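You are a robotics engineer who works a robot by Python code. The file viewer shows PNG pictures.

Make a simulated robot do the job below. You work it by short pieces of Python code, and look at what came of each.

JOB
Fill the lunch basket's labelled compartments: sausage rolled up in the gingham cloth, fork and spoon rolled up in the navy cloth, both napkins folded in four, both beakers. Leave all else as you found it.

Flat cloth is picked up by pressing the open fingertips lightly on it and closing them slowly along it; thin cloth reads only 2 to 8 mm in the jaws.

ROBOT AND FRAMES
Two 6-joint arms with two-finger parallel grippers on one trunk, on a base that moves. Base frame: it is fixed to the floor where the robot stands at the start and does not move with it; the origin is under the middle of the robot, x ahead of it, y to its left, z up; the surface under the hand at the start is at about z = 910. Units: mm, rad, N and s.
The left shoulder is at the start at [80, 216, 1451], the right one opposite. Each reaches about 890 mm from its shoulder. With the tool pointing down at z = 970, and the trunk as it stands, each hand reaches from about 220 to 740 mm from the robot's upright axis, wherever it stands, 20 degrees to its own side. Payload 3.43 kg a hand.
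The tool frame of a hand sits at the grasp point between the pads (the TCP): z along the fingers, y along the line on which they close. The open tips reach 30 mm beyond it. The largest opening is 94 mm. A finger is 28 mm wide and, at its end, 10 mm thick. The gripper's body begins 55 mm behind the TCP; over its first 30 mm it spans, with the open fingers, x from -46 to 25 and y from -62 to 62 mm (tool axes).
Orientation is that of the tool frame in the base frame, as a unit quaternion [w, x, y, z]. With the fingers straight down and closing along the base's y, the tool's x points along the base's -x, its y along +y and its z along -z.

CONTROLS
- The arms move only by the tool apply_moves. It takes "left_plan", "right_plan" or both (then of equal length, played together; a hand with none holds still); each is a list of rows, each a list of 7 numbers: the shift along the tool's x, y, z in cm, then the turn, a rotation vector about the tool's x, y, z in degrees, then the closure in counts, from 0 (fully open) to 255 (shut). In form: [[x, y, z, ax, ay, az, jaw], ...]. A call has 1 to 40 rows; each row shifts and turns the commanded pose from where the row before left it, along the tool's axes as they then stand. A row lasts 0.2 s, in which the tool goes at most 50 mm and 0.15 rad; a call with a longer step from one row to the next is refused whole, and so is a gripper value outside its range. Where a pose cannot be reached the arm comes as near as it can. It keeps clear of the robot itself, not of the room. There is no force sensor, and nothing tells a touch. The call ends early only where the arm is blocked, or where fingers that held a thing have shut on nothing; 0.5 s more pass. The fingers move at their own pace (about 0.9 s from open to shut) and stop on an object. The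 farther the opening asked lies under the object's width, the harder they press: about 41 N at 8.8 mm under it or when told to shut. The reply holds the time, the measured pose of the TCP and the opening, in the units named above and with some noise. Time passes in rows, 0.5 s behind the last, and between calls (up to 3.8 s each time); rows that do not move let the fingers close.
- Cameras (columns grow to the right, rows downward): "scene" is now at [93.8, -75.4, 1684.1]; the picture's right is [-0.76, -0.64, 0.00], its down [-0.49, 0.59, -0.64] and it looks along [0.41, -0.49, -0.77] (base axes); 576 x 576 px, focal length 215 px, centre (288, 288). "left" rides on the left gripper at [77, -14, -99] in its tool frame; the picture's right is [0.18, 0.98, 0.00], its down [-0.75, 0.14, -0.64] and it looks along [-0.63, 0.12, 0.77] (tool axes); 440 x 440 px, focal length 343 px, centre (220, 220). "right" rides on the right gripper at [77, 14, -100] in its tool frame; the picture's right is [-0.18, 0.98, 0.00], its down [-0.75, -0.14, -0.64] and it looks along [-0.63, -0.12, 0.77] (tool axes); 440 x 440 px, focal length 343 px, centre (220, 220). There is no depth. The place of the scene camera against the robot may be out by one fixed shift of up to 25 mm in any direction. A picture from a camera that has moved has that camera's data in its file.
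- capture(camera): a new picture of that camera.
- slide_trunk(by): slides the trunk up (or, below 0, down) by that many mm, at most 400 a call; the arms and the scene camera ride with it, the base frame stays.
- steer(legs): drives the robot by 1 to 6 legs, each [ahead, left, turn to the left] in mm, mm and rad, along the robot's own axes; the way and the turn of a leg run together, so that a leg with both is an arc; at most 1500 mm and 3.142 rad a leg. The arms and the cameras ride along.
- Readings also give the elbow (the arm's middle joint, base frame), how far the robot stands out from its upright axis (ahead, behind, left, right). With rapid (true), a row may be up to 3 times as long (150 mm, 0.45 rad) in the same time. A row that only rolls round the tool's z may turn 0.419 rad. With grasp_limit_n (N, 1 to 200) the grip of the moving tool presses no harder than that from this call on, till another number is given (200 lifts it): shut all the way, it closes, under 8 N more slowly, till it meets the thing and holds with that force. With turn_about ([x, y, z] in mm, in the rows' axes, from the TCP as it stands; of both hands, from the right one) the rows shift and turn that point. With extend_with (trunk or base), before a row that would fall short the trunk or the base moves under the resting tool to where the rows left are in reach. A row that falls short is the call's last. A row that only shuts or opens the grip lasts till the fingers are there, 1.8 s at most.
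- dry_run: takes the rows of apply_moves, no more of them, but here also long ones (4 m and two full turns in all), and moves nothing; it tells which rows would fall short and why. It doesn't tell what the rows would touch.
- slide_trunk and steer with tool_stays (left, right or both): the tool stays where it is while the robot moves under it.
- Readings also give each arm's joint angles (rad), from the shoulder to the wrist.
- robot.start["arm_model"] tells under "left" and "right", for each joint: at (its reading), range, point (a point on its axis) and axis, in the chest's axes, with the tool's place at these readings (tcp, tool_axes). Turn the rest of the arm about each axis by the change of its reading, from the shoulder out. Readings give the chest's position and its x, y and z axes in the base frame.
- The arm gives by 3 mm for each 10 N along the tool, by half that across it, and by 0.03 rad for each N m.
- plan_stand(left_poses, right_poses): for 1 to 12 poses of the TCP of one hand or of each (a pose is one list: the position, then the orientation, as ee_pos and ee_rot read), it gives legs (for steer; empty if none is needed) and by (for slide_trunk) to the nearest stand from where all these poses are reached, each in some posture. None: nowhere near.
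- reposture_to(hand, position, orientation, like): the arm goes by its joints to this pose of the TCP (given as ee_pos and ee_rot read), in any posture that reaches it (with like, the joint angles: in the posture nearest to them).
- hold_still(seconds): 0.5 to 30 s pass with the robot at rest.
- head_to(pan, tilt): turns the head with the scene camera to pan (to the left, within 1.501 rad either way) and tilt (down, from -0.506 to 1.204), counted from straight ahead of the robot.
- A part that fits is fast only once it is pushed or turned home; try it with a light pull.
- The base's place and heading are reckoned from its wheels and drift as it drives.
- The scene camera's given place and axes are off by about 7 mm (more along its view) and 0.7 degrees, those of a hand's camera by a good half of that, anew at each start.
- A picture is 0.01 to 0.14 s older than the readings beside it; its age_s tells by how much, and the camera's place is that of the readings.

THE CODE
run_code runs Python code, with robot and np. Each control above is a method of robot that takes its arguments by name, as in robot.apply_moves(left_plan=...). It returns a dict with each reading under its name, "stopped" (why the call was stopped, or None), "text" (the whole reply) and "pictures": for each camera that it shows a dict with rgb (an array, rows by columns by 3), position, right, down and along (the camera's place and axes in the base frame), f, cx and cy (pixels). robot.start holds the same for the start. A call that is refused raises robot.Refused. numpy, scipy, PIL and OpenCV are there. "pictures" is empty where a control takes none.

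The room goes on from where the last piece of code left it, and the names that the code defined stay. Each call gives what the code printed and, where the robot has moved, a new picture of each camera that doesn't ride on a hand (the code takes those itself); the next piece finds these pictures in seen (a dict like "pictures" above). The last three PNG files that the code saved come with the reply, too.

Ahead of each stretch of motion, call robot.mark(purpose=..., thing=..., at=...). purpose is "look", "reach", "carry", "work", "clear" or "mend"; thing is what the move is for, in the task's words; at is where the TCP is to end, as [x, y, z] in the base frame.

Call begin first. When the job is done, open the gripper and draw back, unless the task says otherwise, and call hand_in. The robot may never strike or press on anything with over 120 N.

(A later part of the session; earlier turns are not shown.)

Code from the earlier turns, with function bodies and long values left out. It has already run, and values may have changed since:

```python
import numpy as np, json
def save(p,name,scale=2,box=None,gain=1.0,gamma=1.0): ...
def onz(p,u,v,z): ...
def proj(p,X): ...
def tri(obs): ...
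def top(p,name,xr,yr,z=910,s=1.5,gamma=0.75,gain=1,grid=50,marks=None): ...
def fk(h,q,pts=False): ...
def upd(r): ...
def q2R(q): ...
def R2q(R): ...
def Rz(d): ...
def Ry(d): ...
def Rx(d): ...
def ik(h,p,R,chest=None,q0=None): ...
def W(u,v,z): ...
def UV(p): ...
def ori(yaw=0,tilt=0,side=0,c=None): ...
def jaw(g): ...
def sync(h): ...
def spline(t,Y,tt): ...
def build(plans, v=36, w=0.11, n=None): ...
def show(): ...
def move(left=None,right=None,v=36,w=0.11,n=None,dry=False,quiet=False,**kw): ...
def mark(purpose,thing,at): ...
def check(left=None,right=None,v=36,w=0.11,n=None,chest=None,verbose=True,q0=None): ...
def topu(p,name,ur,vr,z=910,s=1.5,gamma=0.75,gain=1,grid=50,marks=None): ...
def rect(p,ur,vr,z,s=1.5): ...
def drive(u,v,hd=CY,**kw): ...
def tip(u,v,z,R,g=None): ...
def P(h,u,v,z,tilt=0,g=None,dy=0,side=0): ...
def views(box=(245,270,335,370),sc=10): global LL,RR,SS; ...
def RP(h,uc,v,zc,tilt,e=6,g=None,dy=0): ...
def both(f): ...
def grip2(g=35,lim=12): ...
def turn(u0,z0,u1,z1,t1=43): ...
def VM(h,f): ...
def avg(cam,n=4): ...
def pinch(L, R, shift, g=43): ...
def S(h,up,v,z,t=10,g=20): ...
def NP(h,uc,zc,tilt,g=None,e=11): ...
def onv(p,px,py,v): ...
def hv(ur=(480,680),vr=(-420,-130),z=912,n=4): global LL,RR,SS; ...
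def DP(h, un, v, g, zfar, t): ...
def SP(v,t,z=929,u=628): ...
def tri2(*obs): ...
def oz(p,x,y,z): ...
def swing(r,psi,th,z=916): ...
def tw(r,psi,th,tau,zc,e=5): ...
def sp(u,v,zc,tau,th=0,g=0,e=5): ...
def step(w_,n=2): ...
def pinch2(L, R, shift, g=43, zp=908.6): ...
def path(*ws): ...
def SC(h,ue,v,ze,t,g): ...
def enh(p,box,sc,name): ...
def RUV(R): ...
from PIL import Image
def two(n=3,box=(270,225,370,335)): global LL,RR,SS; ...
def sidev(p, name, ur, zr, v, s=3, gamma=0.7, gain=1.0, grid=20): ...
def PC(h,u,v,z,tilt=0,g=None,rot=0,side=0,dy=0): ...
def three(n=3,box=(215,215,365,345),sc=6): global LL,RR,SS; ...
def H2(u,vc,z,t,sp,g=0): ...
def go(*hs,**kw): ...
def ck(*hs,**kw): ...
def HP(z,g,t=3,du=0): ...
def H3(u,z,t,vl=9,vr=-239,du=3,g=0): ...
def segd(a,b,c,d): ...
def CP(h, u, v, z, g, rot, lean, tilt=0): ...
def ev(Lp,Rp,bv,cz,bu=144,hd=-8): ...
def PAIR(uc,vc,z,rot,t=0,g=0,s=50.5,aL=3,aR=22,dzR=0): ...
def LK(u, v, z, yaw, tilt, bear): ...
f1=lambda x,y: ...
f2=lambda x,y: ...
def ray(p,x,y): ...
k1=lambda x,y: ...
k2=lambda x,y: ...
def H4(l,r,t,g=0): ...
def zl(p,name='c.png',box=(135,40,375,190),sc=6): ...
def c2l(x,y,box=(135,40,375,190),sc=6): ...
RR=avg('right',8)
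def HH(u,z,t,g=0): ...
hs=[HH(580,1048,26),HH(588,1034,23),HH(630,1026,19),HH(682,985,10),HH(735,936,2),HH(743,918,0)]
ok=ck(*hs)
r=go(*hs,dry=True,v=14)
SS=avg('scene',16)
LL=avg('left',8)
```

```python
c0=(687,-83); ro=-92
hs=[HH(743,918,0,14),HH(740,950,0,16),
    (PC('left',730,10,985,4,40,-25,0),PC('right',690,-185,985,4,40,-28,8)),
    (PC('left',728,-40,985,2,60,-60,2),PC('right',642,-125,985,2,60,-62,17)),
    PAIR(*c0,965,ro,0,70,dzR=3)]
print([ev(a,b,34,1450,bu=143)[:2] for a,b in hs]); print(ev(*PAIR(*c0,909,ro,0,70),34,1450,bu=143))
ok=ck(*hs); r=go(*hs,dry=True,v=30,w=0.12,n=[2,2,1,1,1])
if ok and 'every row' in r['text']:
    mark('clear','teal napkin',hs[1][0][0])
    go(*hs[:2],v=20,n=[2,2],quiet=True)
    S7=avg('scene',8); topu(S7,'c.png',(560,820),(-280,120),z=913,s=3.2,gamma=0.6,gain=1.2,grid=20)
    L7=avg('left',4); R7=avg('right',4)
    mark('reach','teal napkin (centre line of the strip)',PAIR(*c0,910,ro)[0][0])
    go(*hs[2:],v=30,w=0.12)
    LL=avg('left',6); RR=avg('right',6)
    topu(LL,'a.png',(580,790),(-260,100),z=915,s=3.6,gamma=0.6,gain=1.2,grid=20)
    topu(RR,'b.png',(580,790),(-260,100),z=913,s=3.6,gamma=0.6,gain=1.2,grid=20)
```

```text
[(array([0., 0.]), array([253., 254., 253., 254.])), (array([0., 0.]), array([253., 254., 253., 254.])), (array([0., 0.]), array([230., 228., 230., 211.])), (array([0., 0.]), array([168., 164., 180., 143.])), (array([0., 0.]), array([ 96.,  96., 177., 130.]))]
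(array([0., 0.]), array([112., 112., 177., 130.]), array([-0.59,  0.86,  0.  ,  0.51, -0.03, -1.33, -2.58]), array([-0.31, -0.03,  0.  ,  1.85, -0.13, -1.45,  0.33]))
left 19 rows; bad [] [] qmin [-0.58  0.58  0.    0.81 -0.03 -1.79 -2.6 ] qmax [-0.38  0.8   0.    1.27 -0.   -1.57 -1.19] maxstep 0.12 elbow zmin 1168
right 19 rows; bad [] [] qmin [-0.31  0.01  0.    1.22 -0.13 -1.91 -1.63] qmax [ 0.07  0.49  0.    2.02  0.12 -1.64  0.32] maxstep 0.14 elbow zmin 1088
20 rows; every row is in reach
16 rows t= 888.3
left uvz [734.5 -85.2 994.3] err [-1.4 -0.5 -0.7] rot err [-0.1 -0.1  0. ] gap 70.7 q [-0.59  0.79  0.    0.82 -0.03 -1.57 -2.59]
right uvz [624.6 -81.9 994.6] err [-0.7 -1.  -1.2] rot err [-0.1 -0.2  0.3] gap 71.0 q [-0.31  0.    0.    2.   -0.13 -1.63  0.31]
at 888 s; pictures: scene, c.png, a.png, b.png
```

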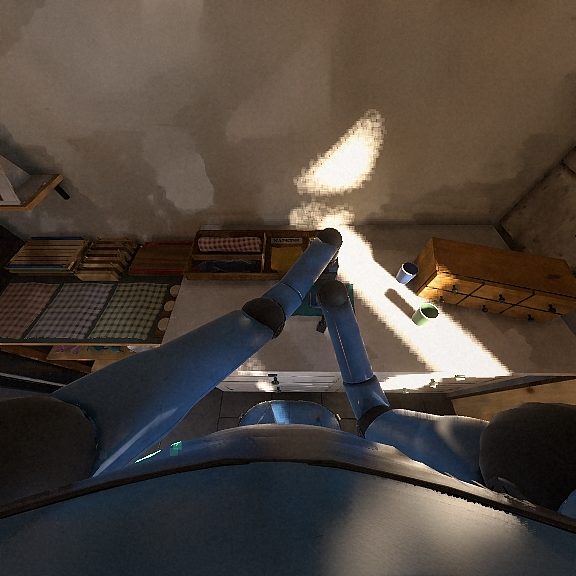

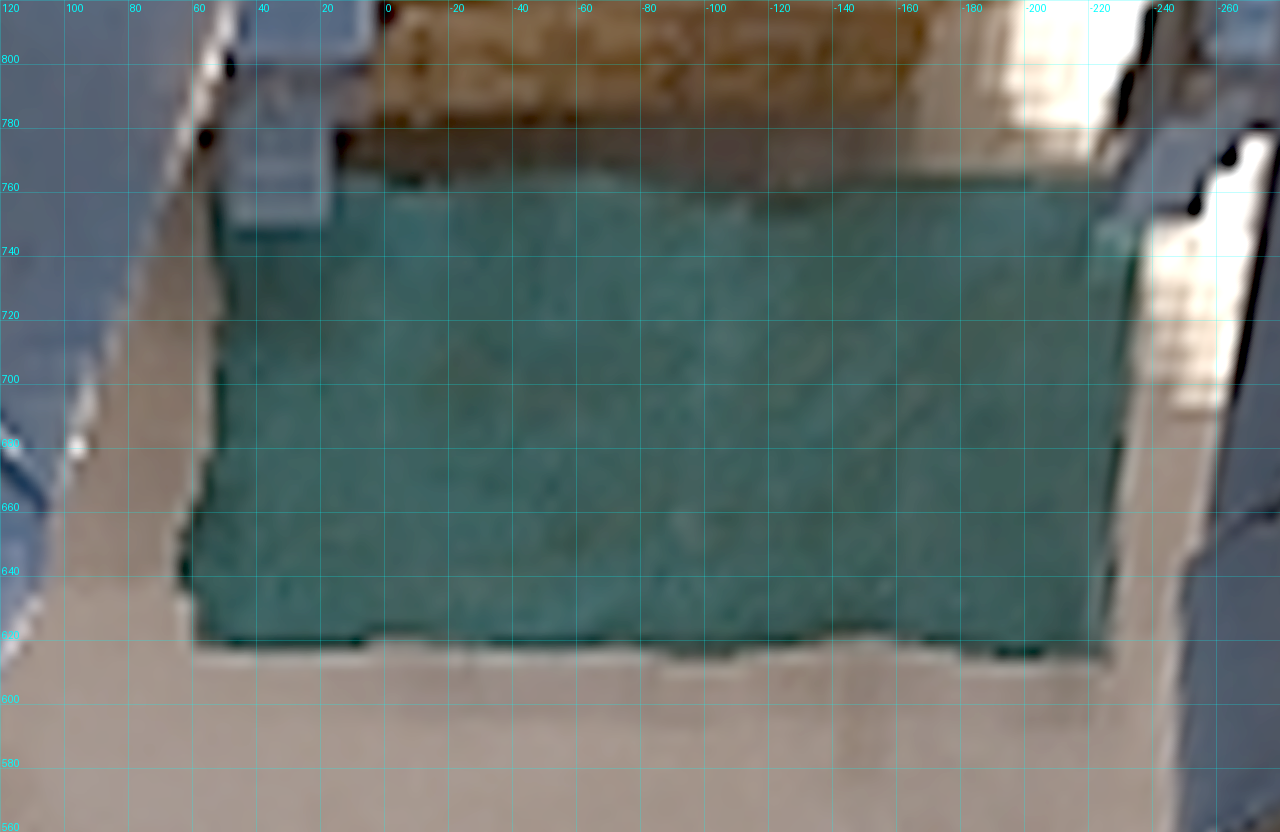

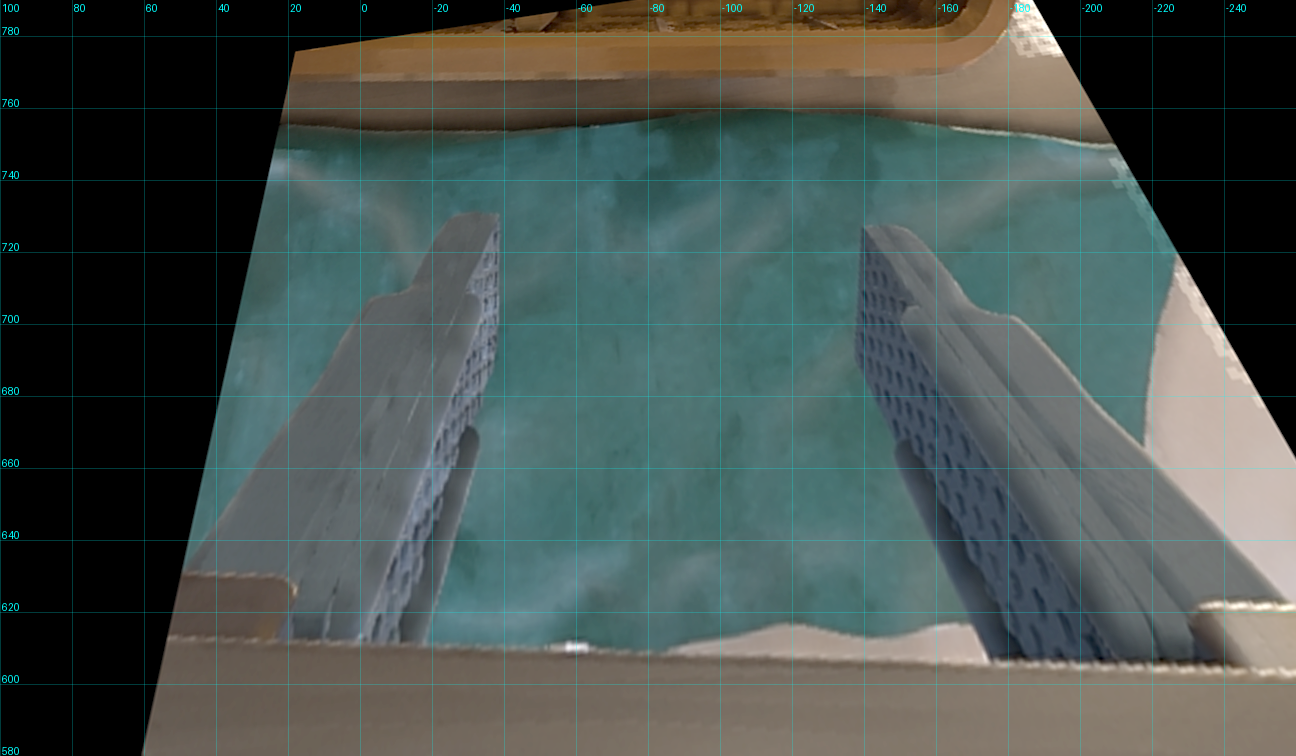

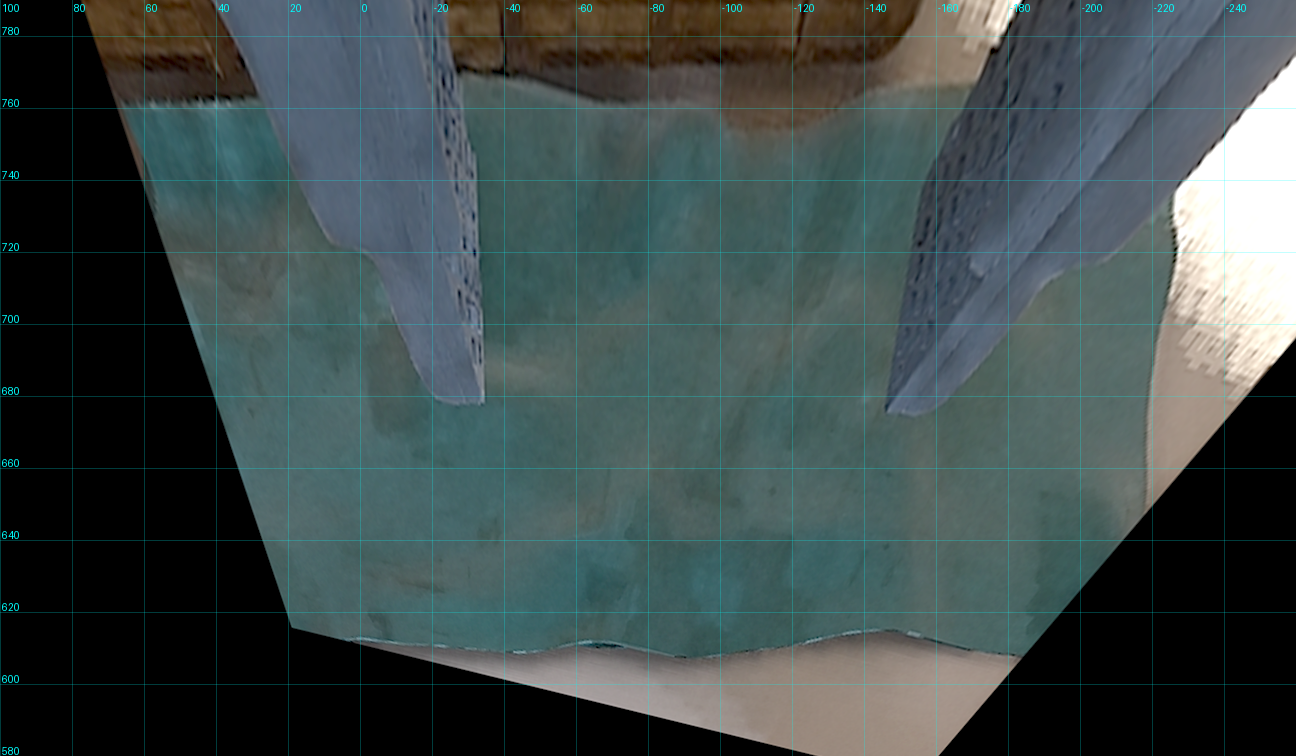

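```python
c0=(687.5,-80.5); ro=-93
hs=[PAIR(*c0,925,ro,0,70,dzR=4.5),PAIR(*c0,909.4,ro,0,70,dzR=4.5)]
r=go(*hs,dry=True,v=[22,7])
if 'every row' in r['text']:
    r=go(*hs,v=[22,7])
    if not r['stopped']:
        mark('work','teal napkin (second fold)',hs[-1][0][0])
        go(PAIR(*c0,909.4,ro,0,26,dzR=4.5),n=[8],grasp_limit_n=200)
    three(4,(250,230,410,360),6)
```

```text
5 rows; every row is in reach
5 rows t= 890.5
left uvz [735.  -84.4 942.1] err [-1.4 -1.4  2.7] rot err [-0.2 -0.2  0.2] gap 69.6 q [-0.58  0.86  0.    0.53 -0.03 -1.34 -2.6 ]
right uvz [625.1 -77.2 944.6] err [-0.7  0.1  2.9] rot err [-0.  -0.4  0. ] gap 69.6 q [-0.32 -0.02  0.    1.86 -0.14 -1.47  0.36]
8 rows t= 895.3
left uvz [734.8 -83.9 942.2] err [-1.5 -0.9  2.8] rot err [-0.2 -0.2  0.1] gap 25.5 q [-0.58  0.85  0.    0.55 -0.03 -1.35 -2.61]
right uvz [625.1 -77.3 944.6] err [-0.7 -0.1  2.9] rot err [ 0.1 -0.   0. ] gap 26.6 q [-0.32 -0.02  0.    1.86 -0.13 -1.48  0.36]
at 895 s; pictures: scene, a.png, b.png
```

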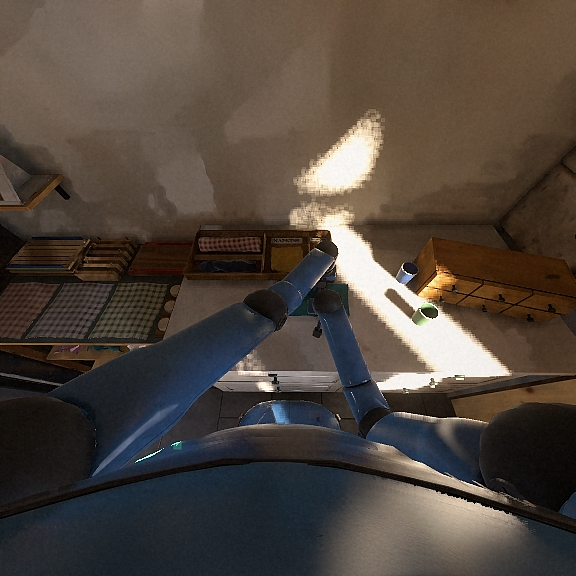

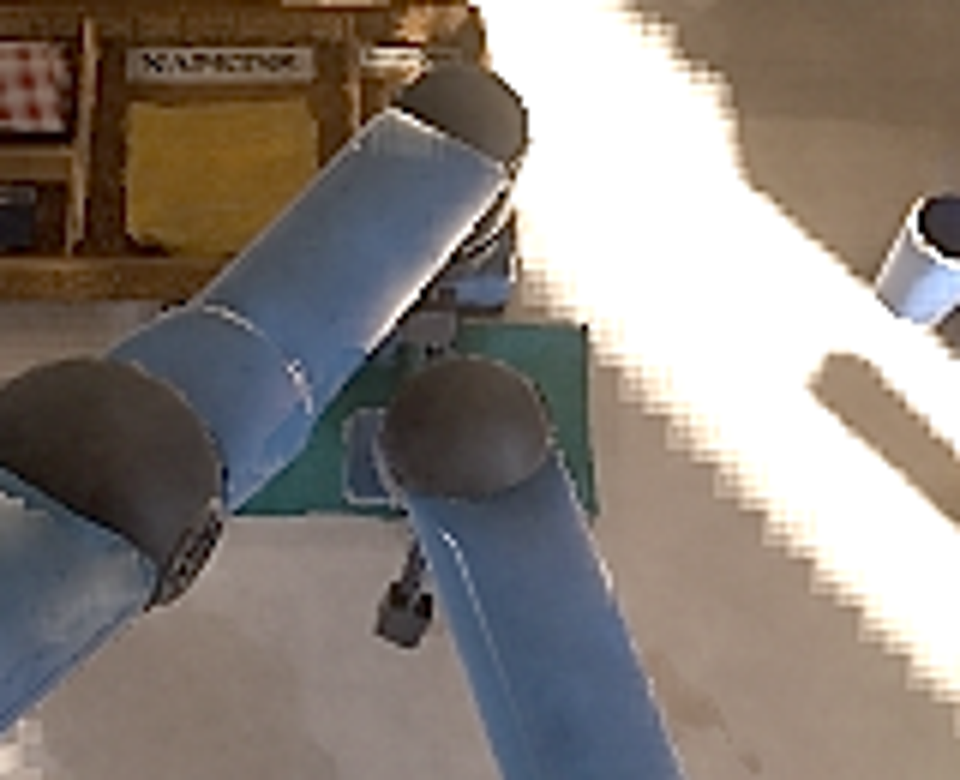

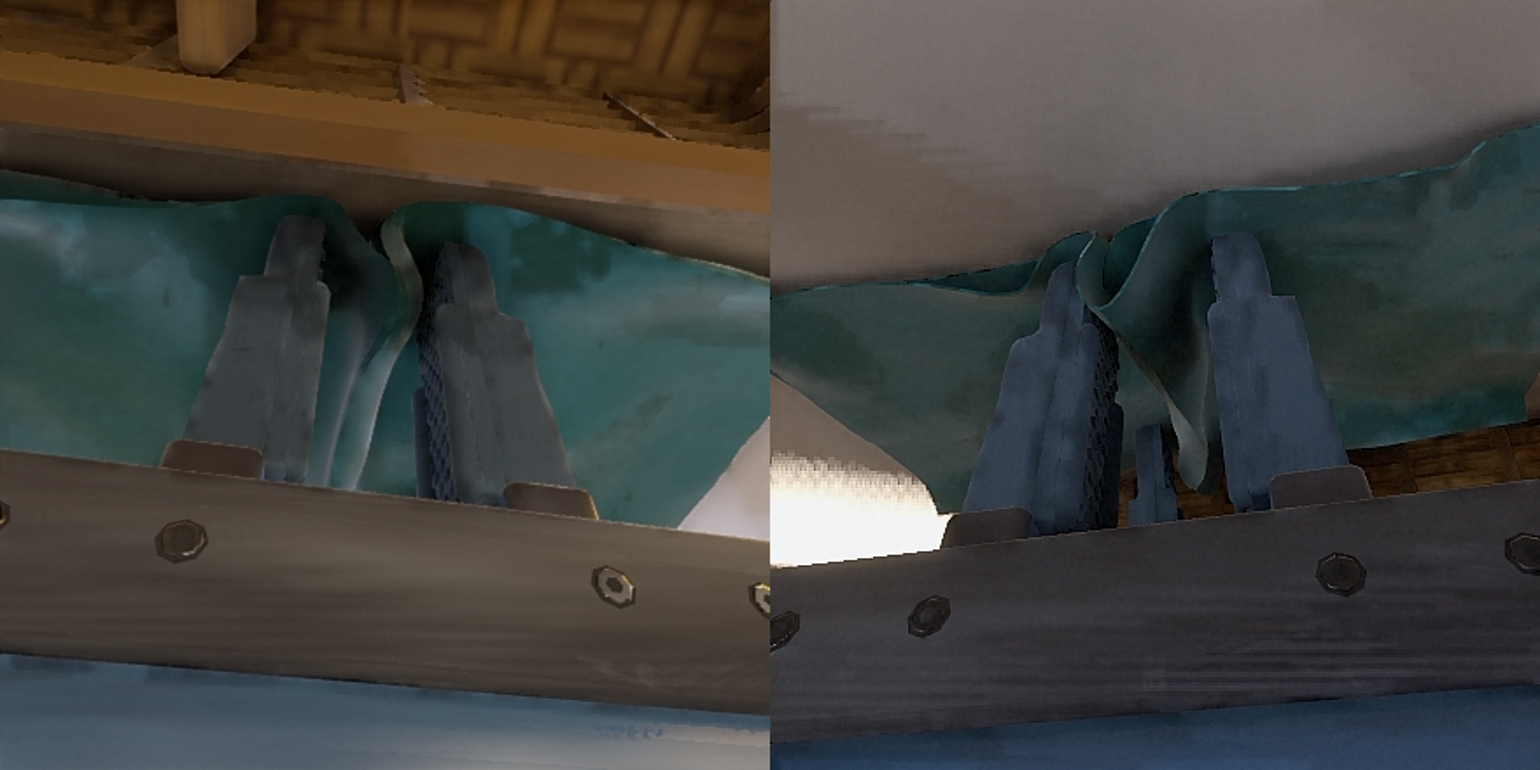

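```python
r=go(PAIR(*c0,909.4,ro,0,0,dzR=4.5),n=[5],grasp_limit_n=200)
if r['stopped']:
    go(PAIR(*c0,910,ro,0,0,dzR=4.5),n=[2],grasp_limit_n=200)
three(4,(250,230,410,360),6)
im=np.hstack([LL['rgb'][90:200,160:280],RR['rgb'][90:200,160:280]]).astype(float)
Image.fromarray((255*np.clip(im/255*1.6,0,1)**0.7).astype(np.uint8)).resize((1440,660),Image.BICUBIC).save('c.png')
```

```text
5 rows t= 897.7
left uvz [735.1 -83.9 942.3] err [-1.2 -0.8  2.9] rot err [-0.1 -0.3 -0. ] gap 3.0 q [-0.58  0.86  0.    0.53 -0.03 -1.34 -2.61]
right uvz [624.7 -77.3 944.5] err [-1.1 -0.   2.8] rot err [-0.1 -0.2  0.2] gap 3.0 q [-0.32 -0.02  0.    1.86 -0.14 -1.48  0.36]
at 898 s; pictures: scene, a.png, b.png, c.png
```

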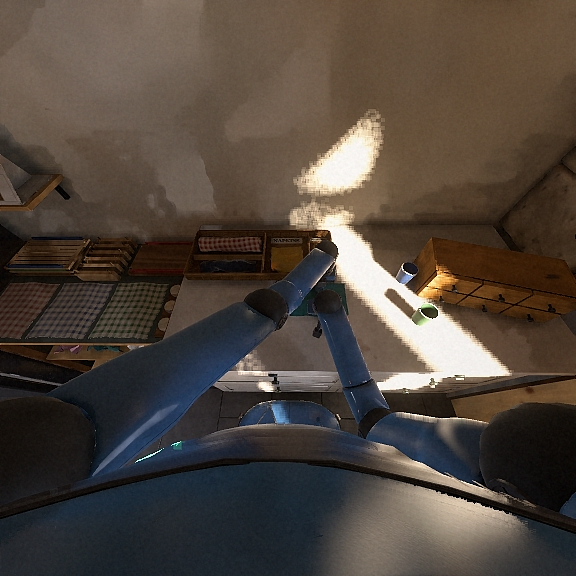

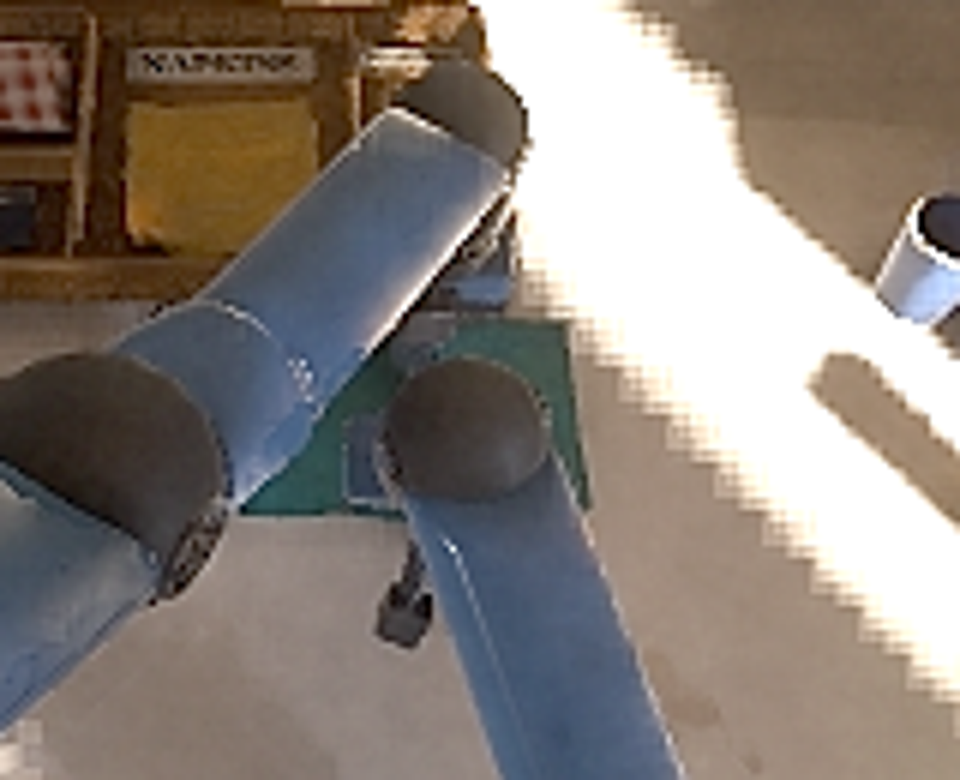

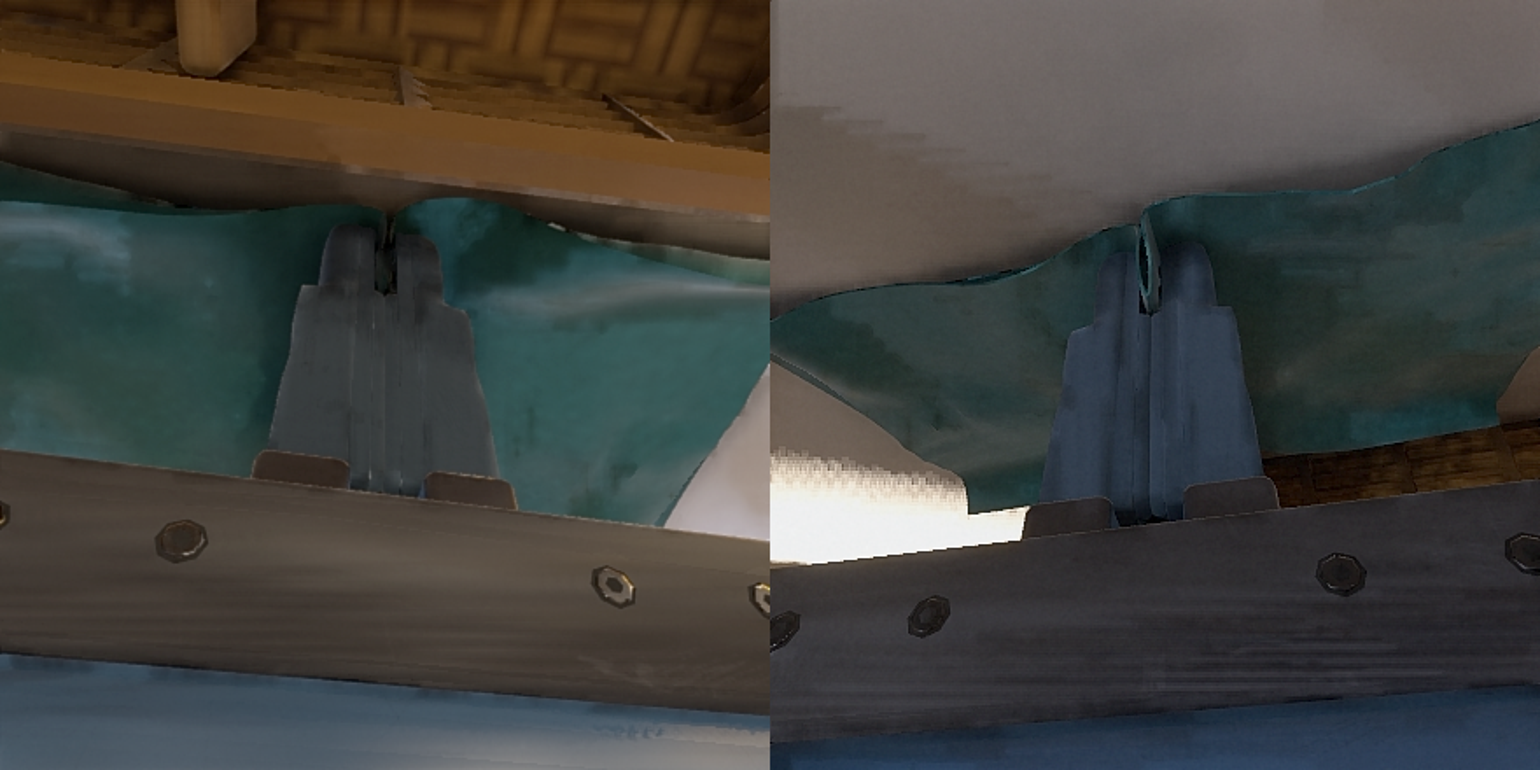

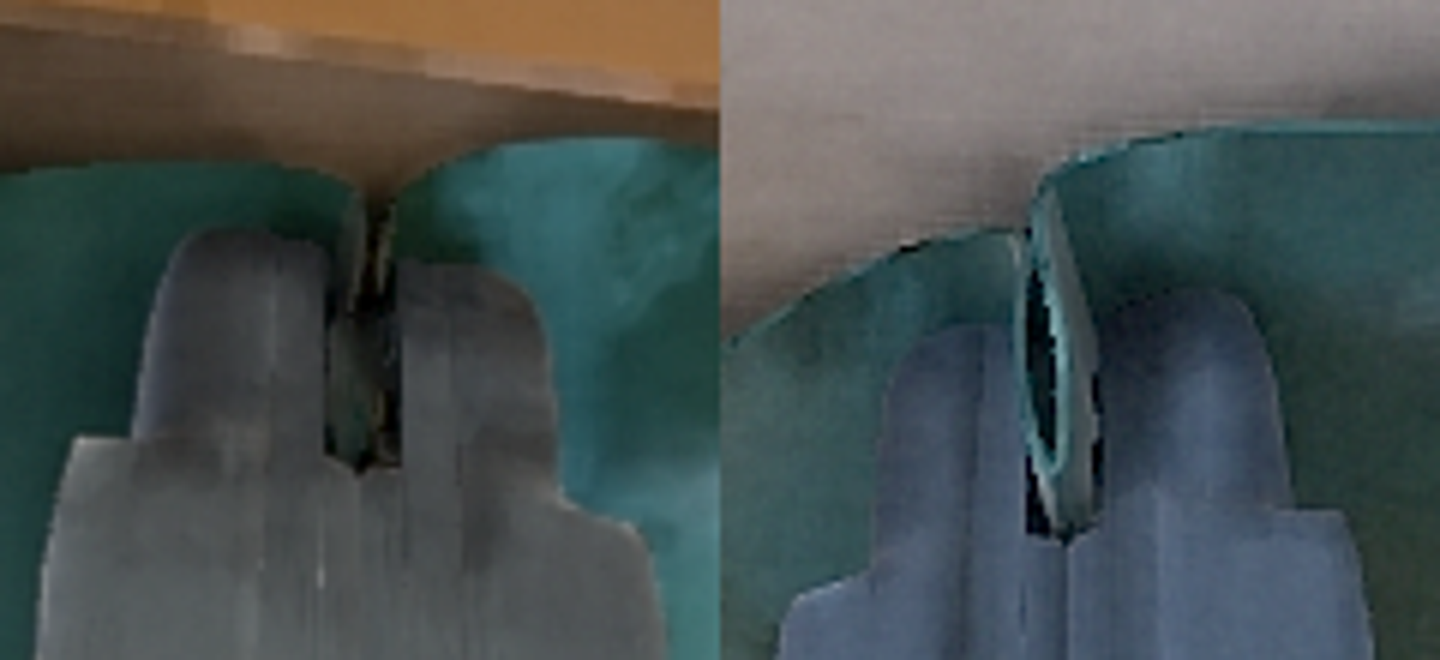

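```python
pth=[(685,-80,955,-91.5,0),(682,-80,1005,-84,4),(684,-74,1050,-58,13),(694,-48,1082,-26,24),(712,-5,1098,0,32)]
hs=[PAIR(*a,dzR=2) for a in pth]
ok=ck(*hs)
r=go(*hs,dry=True,v=20,w=0.1)
if ok and 'every row' in r['text']:
    mark('work','teal napkin (second fold)',hs[-1][0][0])
    go(*hs,v=18,w=0.09)
    robot.hold_still(seconds=1.0)
    three(4,(240,215,400,355),6)
```

```text
left 20 rows; bad [] [] qmin [-0.58  0.35  0.    0.47 -0.32 -1.81 -2.61] qmax [-0.5   0.88  0.    1.91  0.07 -1.31 -1.18] maxstep 0.17 elbow zmin 1122
right 20 rows; bad [] [] qmin [-0.32 -0.02  0.    1.84 -0.14 -1.82 -1.44] qmax [-0.1   0.22  0.    2.22  0.33 -1.47  0.36] maxstep 0.11 elbow zmin 1087
22 rows; every row is in reach
25 rows t= 903.1
left uvz [ 694.4   43.4 1122.8] err [-1.7 -0.6 -0.6] rot err [-0.1 -0.2 -0.2] gap 3.0 q [-0.53  0.34  0.    1.92 -0.32 -1.78 -1.18]
right uvz [ 697.3  -66.6 1122.2] err [-0.   0.1 -1.4] rot err [-0.2  0.2 -0. ] gap 3.0 q [-0.1   0.22  0.    2.07  0.32 -1.69 -1.44]
at 904 s; pictures: scene, a.png, b.png
```

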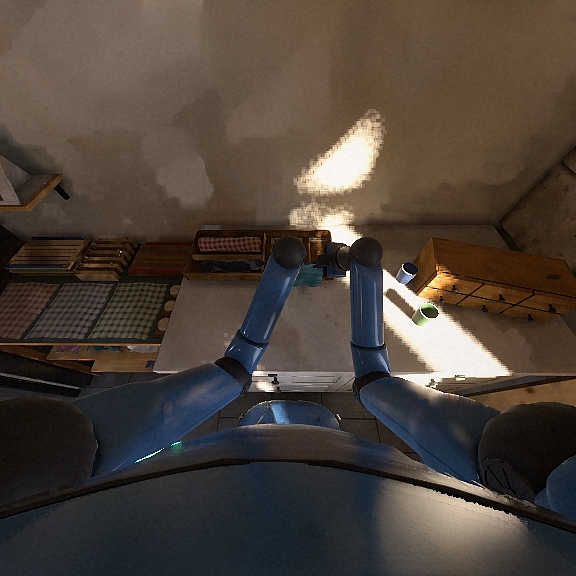

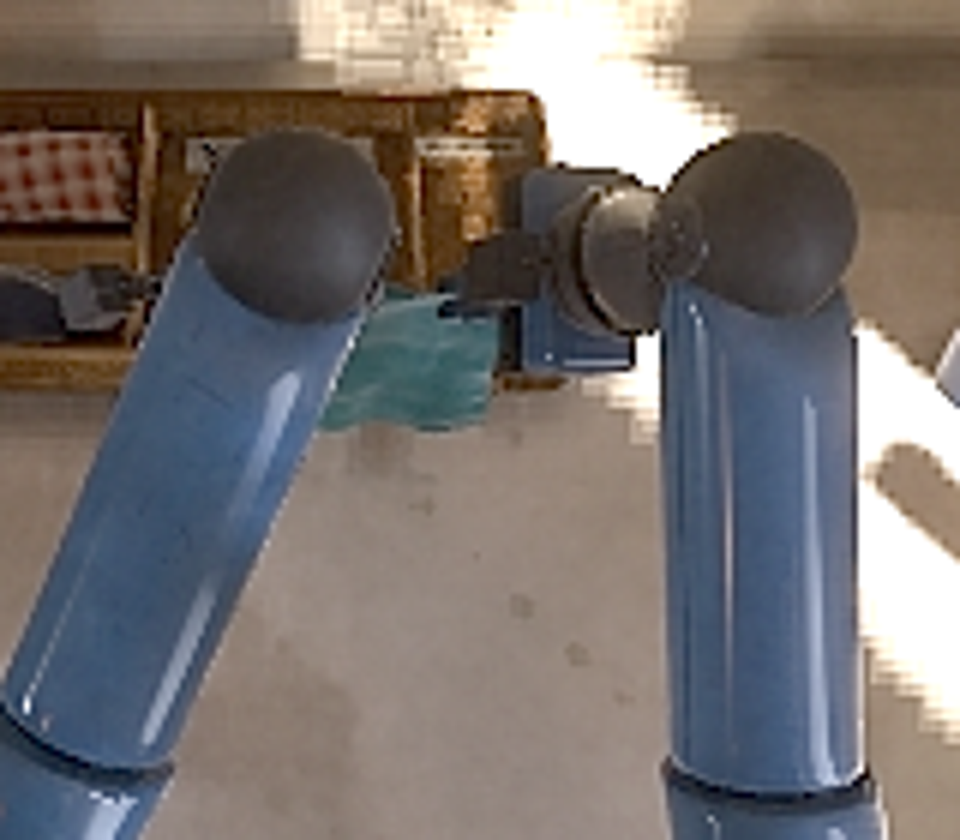

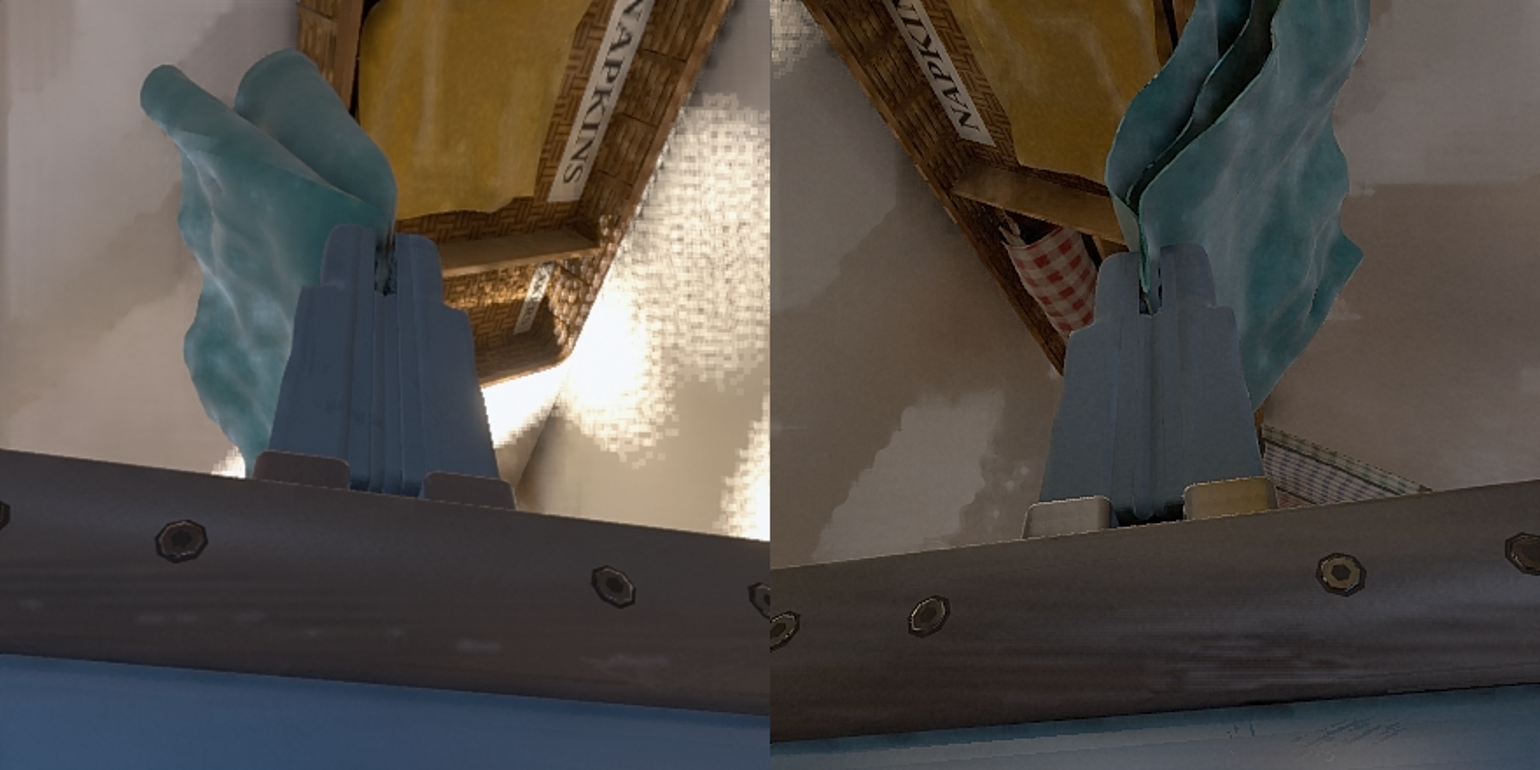

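```python
print('near half end',[onv(LL,150/1.75,85/1.75,v).round(1) for v in (55,62,70)])
print('far half end',[onv(LL,290/1.75,50/1.75,v).round(1) for v in (55,62,70)])
print('near end seen by right',tri2((LL,150/1.75,90/1.75),(RR,(1362-770)/1.75,256/1.75)))
print('scene lower edge',[oz(SS,240+430/6,215+428/6,z) for z in (965,975,985)])
pth=[(850,32,1105,0,42),(998,45,1088,0,52)]
hs=[PAIR(*a,dzR=2) for a in pth]
ok=ck(*hs); r=go(*hs,dry=True,v=26,w=0.1)
if ok and 'every row' in r['text']:
    mark('carry','teal napkin',PAIR(862,45,945,0,30)[0][0])
    go(*hs,v=24,w=0.1)
    robot.hold_still(seconds=1.0)
    three(4,(240,190,400,330),6)
```

```text
near half end [array([693.8,  55. , 966.1]), array([686. ,  62. , 995.1]), array([ 677.1,   70. , 1028.3])]
far half end [array([790.1,  55. , 878.8]), array([770.6,  62. , 918.4]), array([748.2,  70. , 963.8])]
near end seen by right (array([688.8,  56.5, 978.8]), array([1.5, 1.5]))
scene lower edge [array([719.5, -59.1, 965. ]), array([713. , -57.8, 975. ]), array([706.5, -56.5, 985. ])]
left 9 rows; bad [] [] qmin [-0.53  0.35  0.    0.82 -0.36 -1.78 -1.25] qmax [-0.27  0.85  0.    1.92 -0.29 -0.82 -1.15] maxstep 0.17 elbow zmin 1122
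right 9 rows; bad [] [] qmin [-0.16  0.22  0.    0.83  0.28 -1.69 -1.76] qmax [-0.1   0.83  0.    2.07  0.39 -0.76 -1.43] maxstep 0.18 elbow zmin 1104
12 rows; every row is in reach
13 rows t= 907.2
left uvz [ 972.7   94.  1106.4] err [-1.7  0.1 -0. ] rot err [-0.2  0.2  0.1] gap 3.0 q [-0.27  0.84  0.    0.84 -0.36 -0.83 -1.15]
right uvz [ 975.5  -16.7 1105.4] err [-0.6  0.  -1.7] rot err [0.  0.1 0.4] gap 3.0 q [-0.14  0.83  0.    0.83  0.4  -0.76 -1.78]
at 908 s; pictures: scene, a.png, b.png
```

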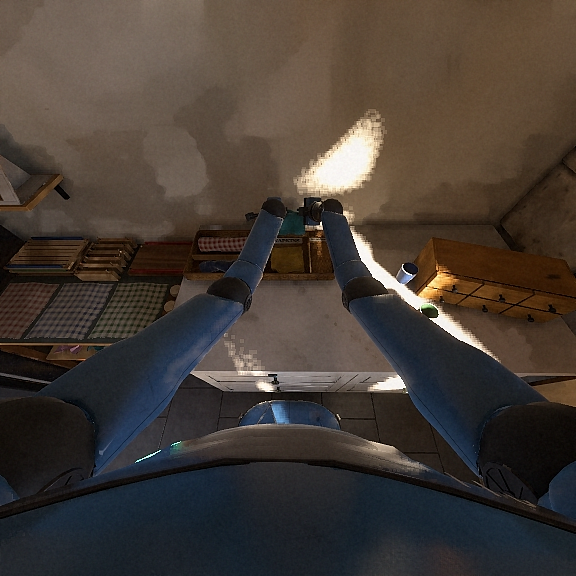

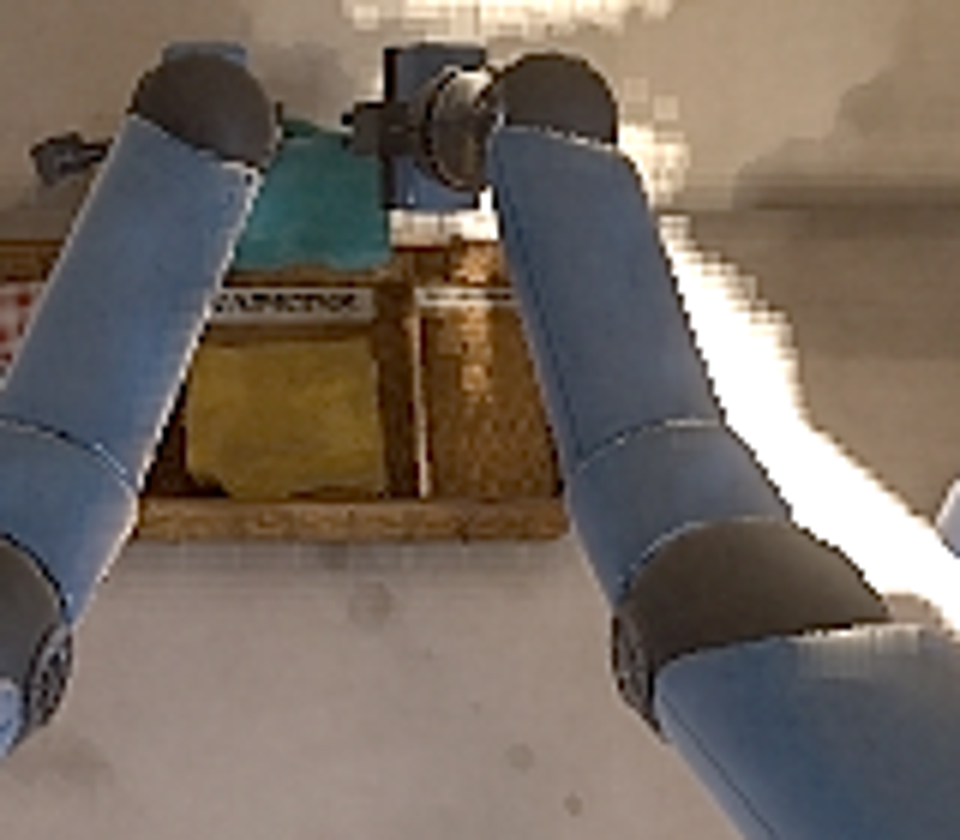

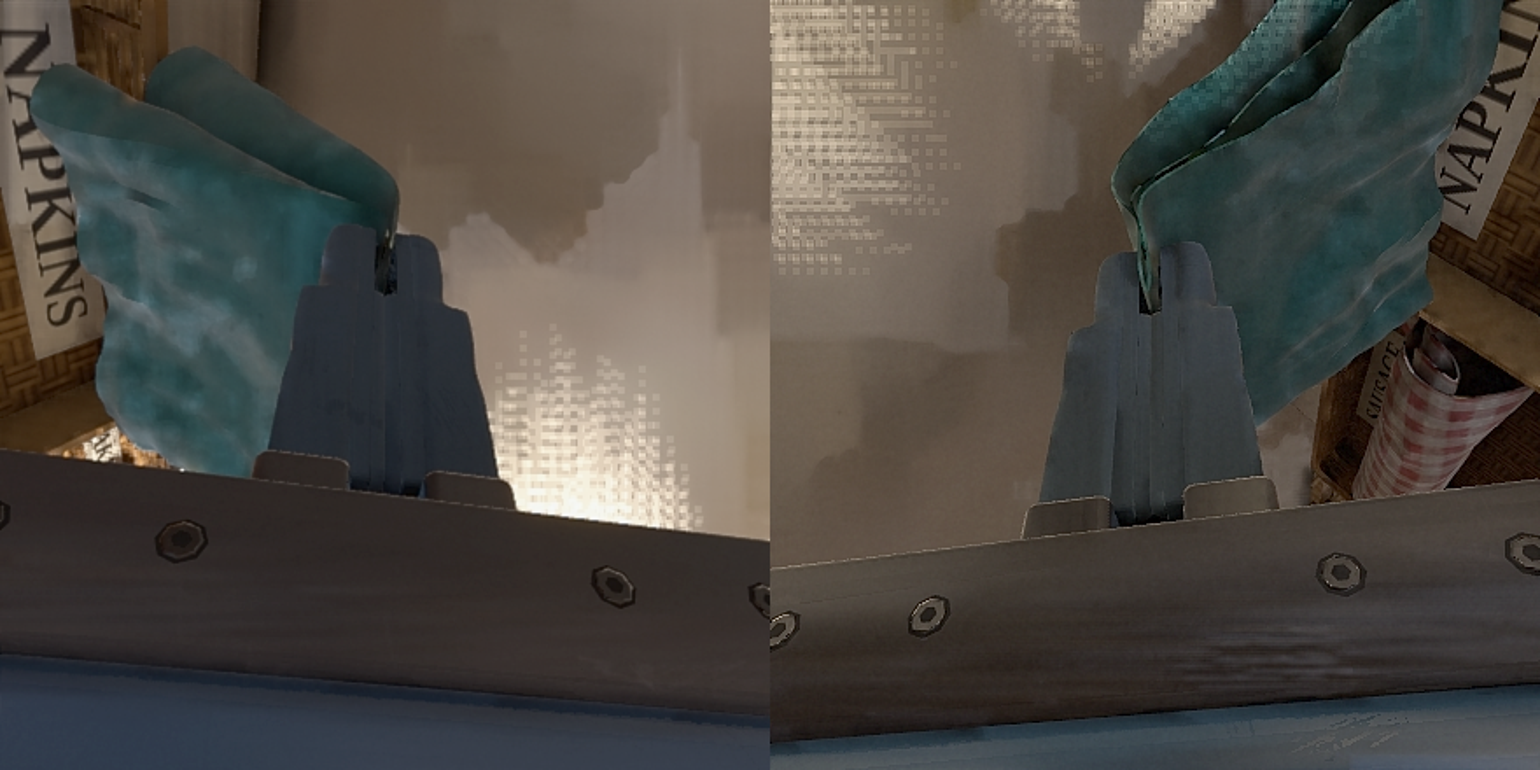

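```python
print('near end',tri2((LL,40/1.75,95/1.75),(RR,(1432-770)/1.75,300/1.75)))
for z in (965,972,980):
    print(z,'near',oz(LL,45/1.75,85/1.75,z),'far',oz(LL,180/1.75,55/1.75,z),'scene edge',oz(SS,240+320/6,190+266/6,z),oz(SS,240+388/6,190+262/6,z))
print('rim back',oz(LL,258/1.75,60/1.75,950),oz(LL,170/1.75,20/1.75,950),'label',oz(LL,70/1.75,20/1.75,917),oz(LL,0,60/1.75,917))
```

```text
near end (array([978.8, 106.7, 968.8]), array([1.6, 1.6]))
965 near [984.4 108.3 965. ] far [1033.   116.5  965. ] scene edge [1007.9   10.2  965. ] [1012.5  -42.6  965. ]
972 near [980.8 110.2 972. ] far [1027.6  118.2  972. ] scene edge [1000.5   10.5  972. ] [1005.1  -41.8  972. ]
980 near [976.7 112.5 980. ] far [1021.6  120.1  980. ] scene edge [992.   10.7 980. ] [996.5 -41.  980. ]
rim back [1083.8  111.1  950. ] [1040.3  124.3  950. ] label [1021.4  116.6  917. ] [994.5 103.4 917. ]
at 908 s; pictures: none, as the robot has not moved
```

```python
pth=[(991,45,1066,0,51),(987,45,1046,0,50),(976,45,1031,0,48),(953,45,1014,0,45),(905,45,982,0,39),(864,45,950,0,31)]
hs=[PAIR(*a,dzR=3) for a in pth]
ok=ck(*hs); r=go(*hs,dry=True,v=14,w=0.1)
if ok and 'every row' in r['text']:
    go(*hs,v=13,w=0.1)
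    three(4,(240,200,400,340),6)
```

```text
left 8 rows; bad [] [] qmin [-0.31  0.58  0.    0.74 -0.38 -1.14 -1.21] qmax [-0.27  0.85  0.    1.06 -0.23 -0.77 -1.11] maxstep 0.1 elbow zmin 1167
right 8 rows; bad [] [] qmin [-0.17  0.54  0.    0.76  0.34 -1.06 -1.8 ] qmax [-0.14  0.83  0.    1.08  0.42 -0.71 -1.59] maxstep 0.1 elbow zmin 1159
16 rows; every row is in reach
18 rows t= 912.5
left uvz [847.4  93.  975.1] err [-1.2 -0.9 -0.6] rot err [ 0.   0.  -0.2] gap 3.0 q [-0.31  0.57  0.    1.07 -0.22 -1.14 -1.22]
right uvz [849.1 -17.  975. ] err [-0.5 -0.3 -1.8] rot err [0.  0.  0.1] gap 3.0 q [-0.16  0.54  0.    1.08  0.34 -1.06 -1.59]
at 912 s; pictures: scene, a.png, b.png
```

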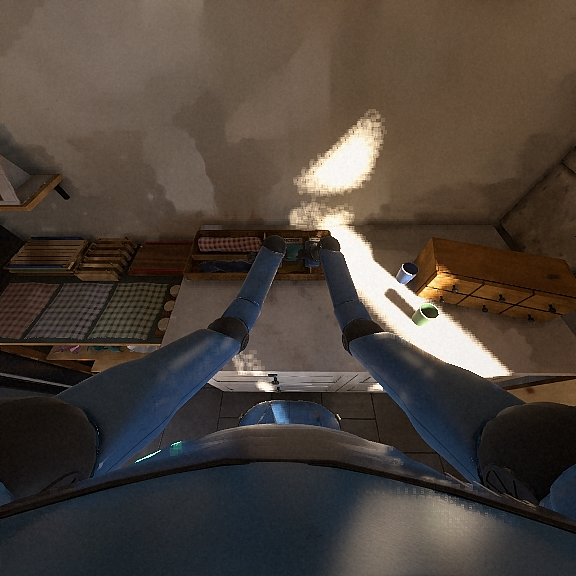

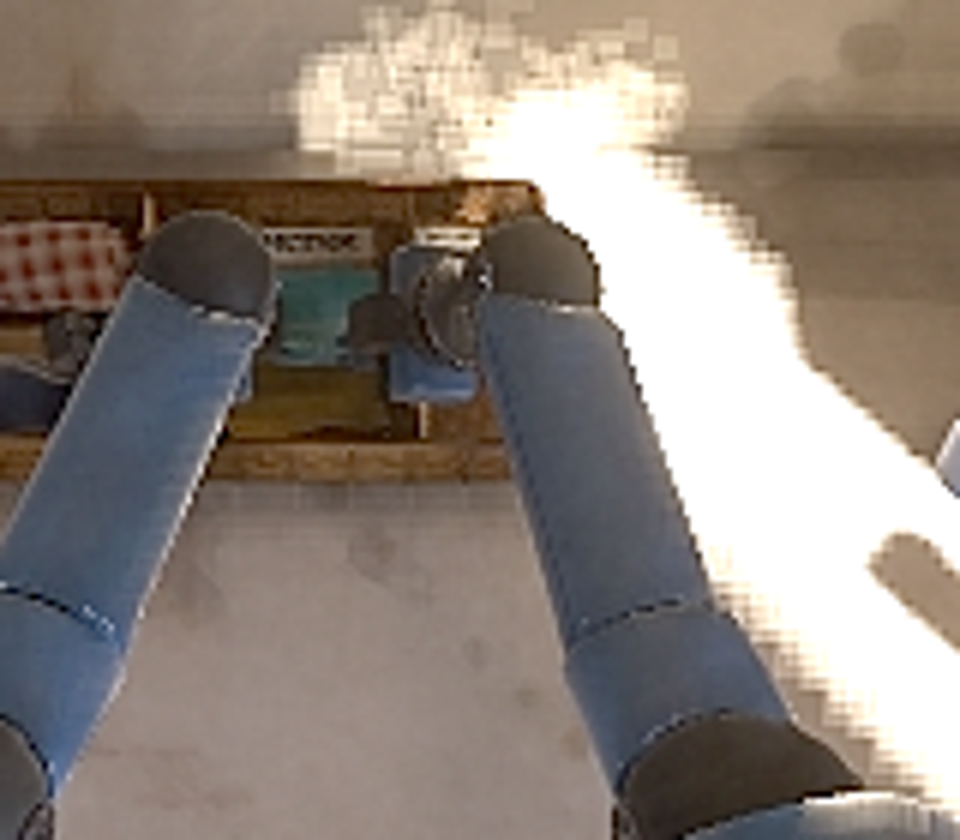

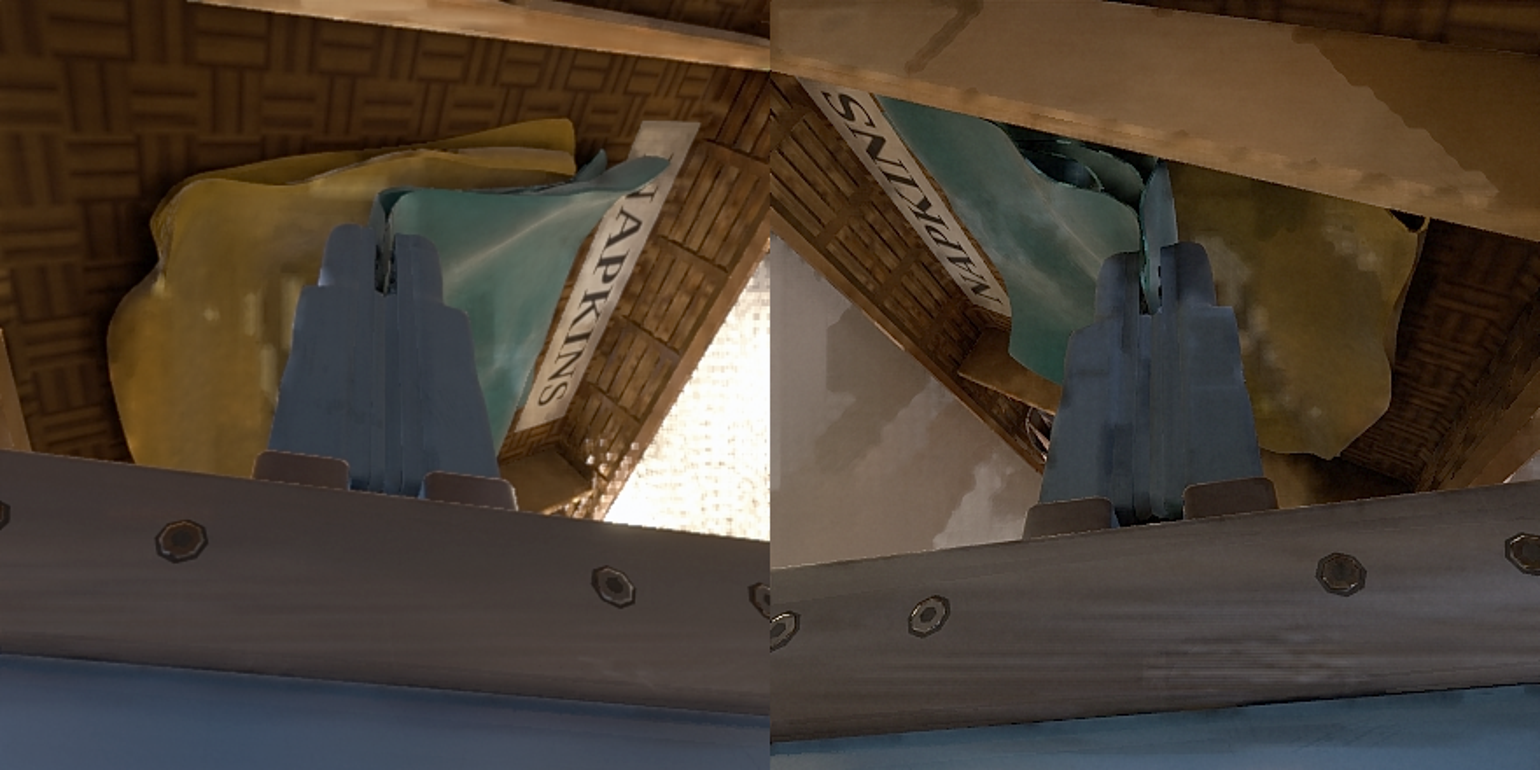

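```python
hs=[PAIR(857,45,941,0,32,0,dzR=4),PAIR(852,45,941,0,33,22,dzR=4),PAIR(828,45,962,0,35,24,dzR=3),PAIR(790,46,1030,0,32,30,s=75,aR=14)]
ok=ck(*hs); r=go(*hs,dry=True,v=22,n=[2,3,3,2])
if ok and 'every row' in r['text']:
    mark('clear','teal napkin',hs[-1][0][0])
    go(*hs,v=22,n=[2,3,3,2])
    three(6,(240,200,400,340),6)
```

```text
left 6 rows; bad [] [] qmin [-0.34  0.37  0.    1.06 -0.26 -1.5  -1.29] qmax [-0.31  0.58  0.    1.65 -0.21 -1.11 -1.19] maxstep 0.2 elbow zmin 1125
right 6 rows; bad [] [] qmin [-0.21  0.34  0.    1.09  0.13 -1.42 -1.6 ] qmax [-0.16  0.54  0.    1.67  0.34 -1.03 -1.41] maxstep 0.2 elbow zmin 1120
12 rows; every row is in reach
12 rows t= 915.4
left uvz [ 772.1  119.  1054.8] err [-2.1 -0.4 -0.6] rot err [-0.1 -0.1  0. ] gap 30.0 q [-0.31  0.36  0.    1.66 -0.21 -1.49 -1.29]
right uvz [ 774.5  -36.9 1053. ] err [-0.1 -0.6 -1.7] rot err [0.1 0.2 0. ] gap 30.0 q [-0.21  0.34  0.    1.67  0.13 -1.42 -1.41]
at 915 s; pictures: scene, a.png, b.png
```

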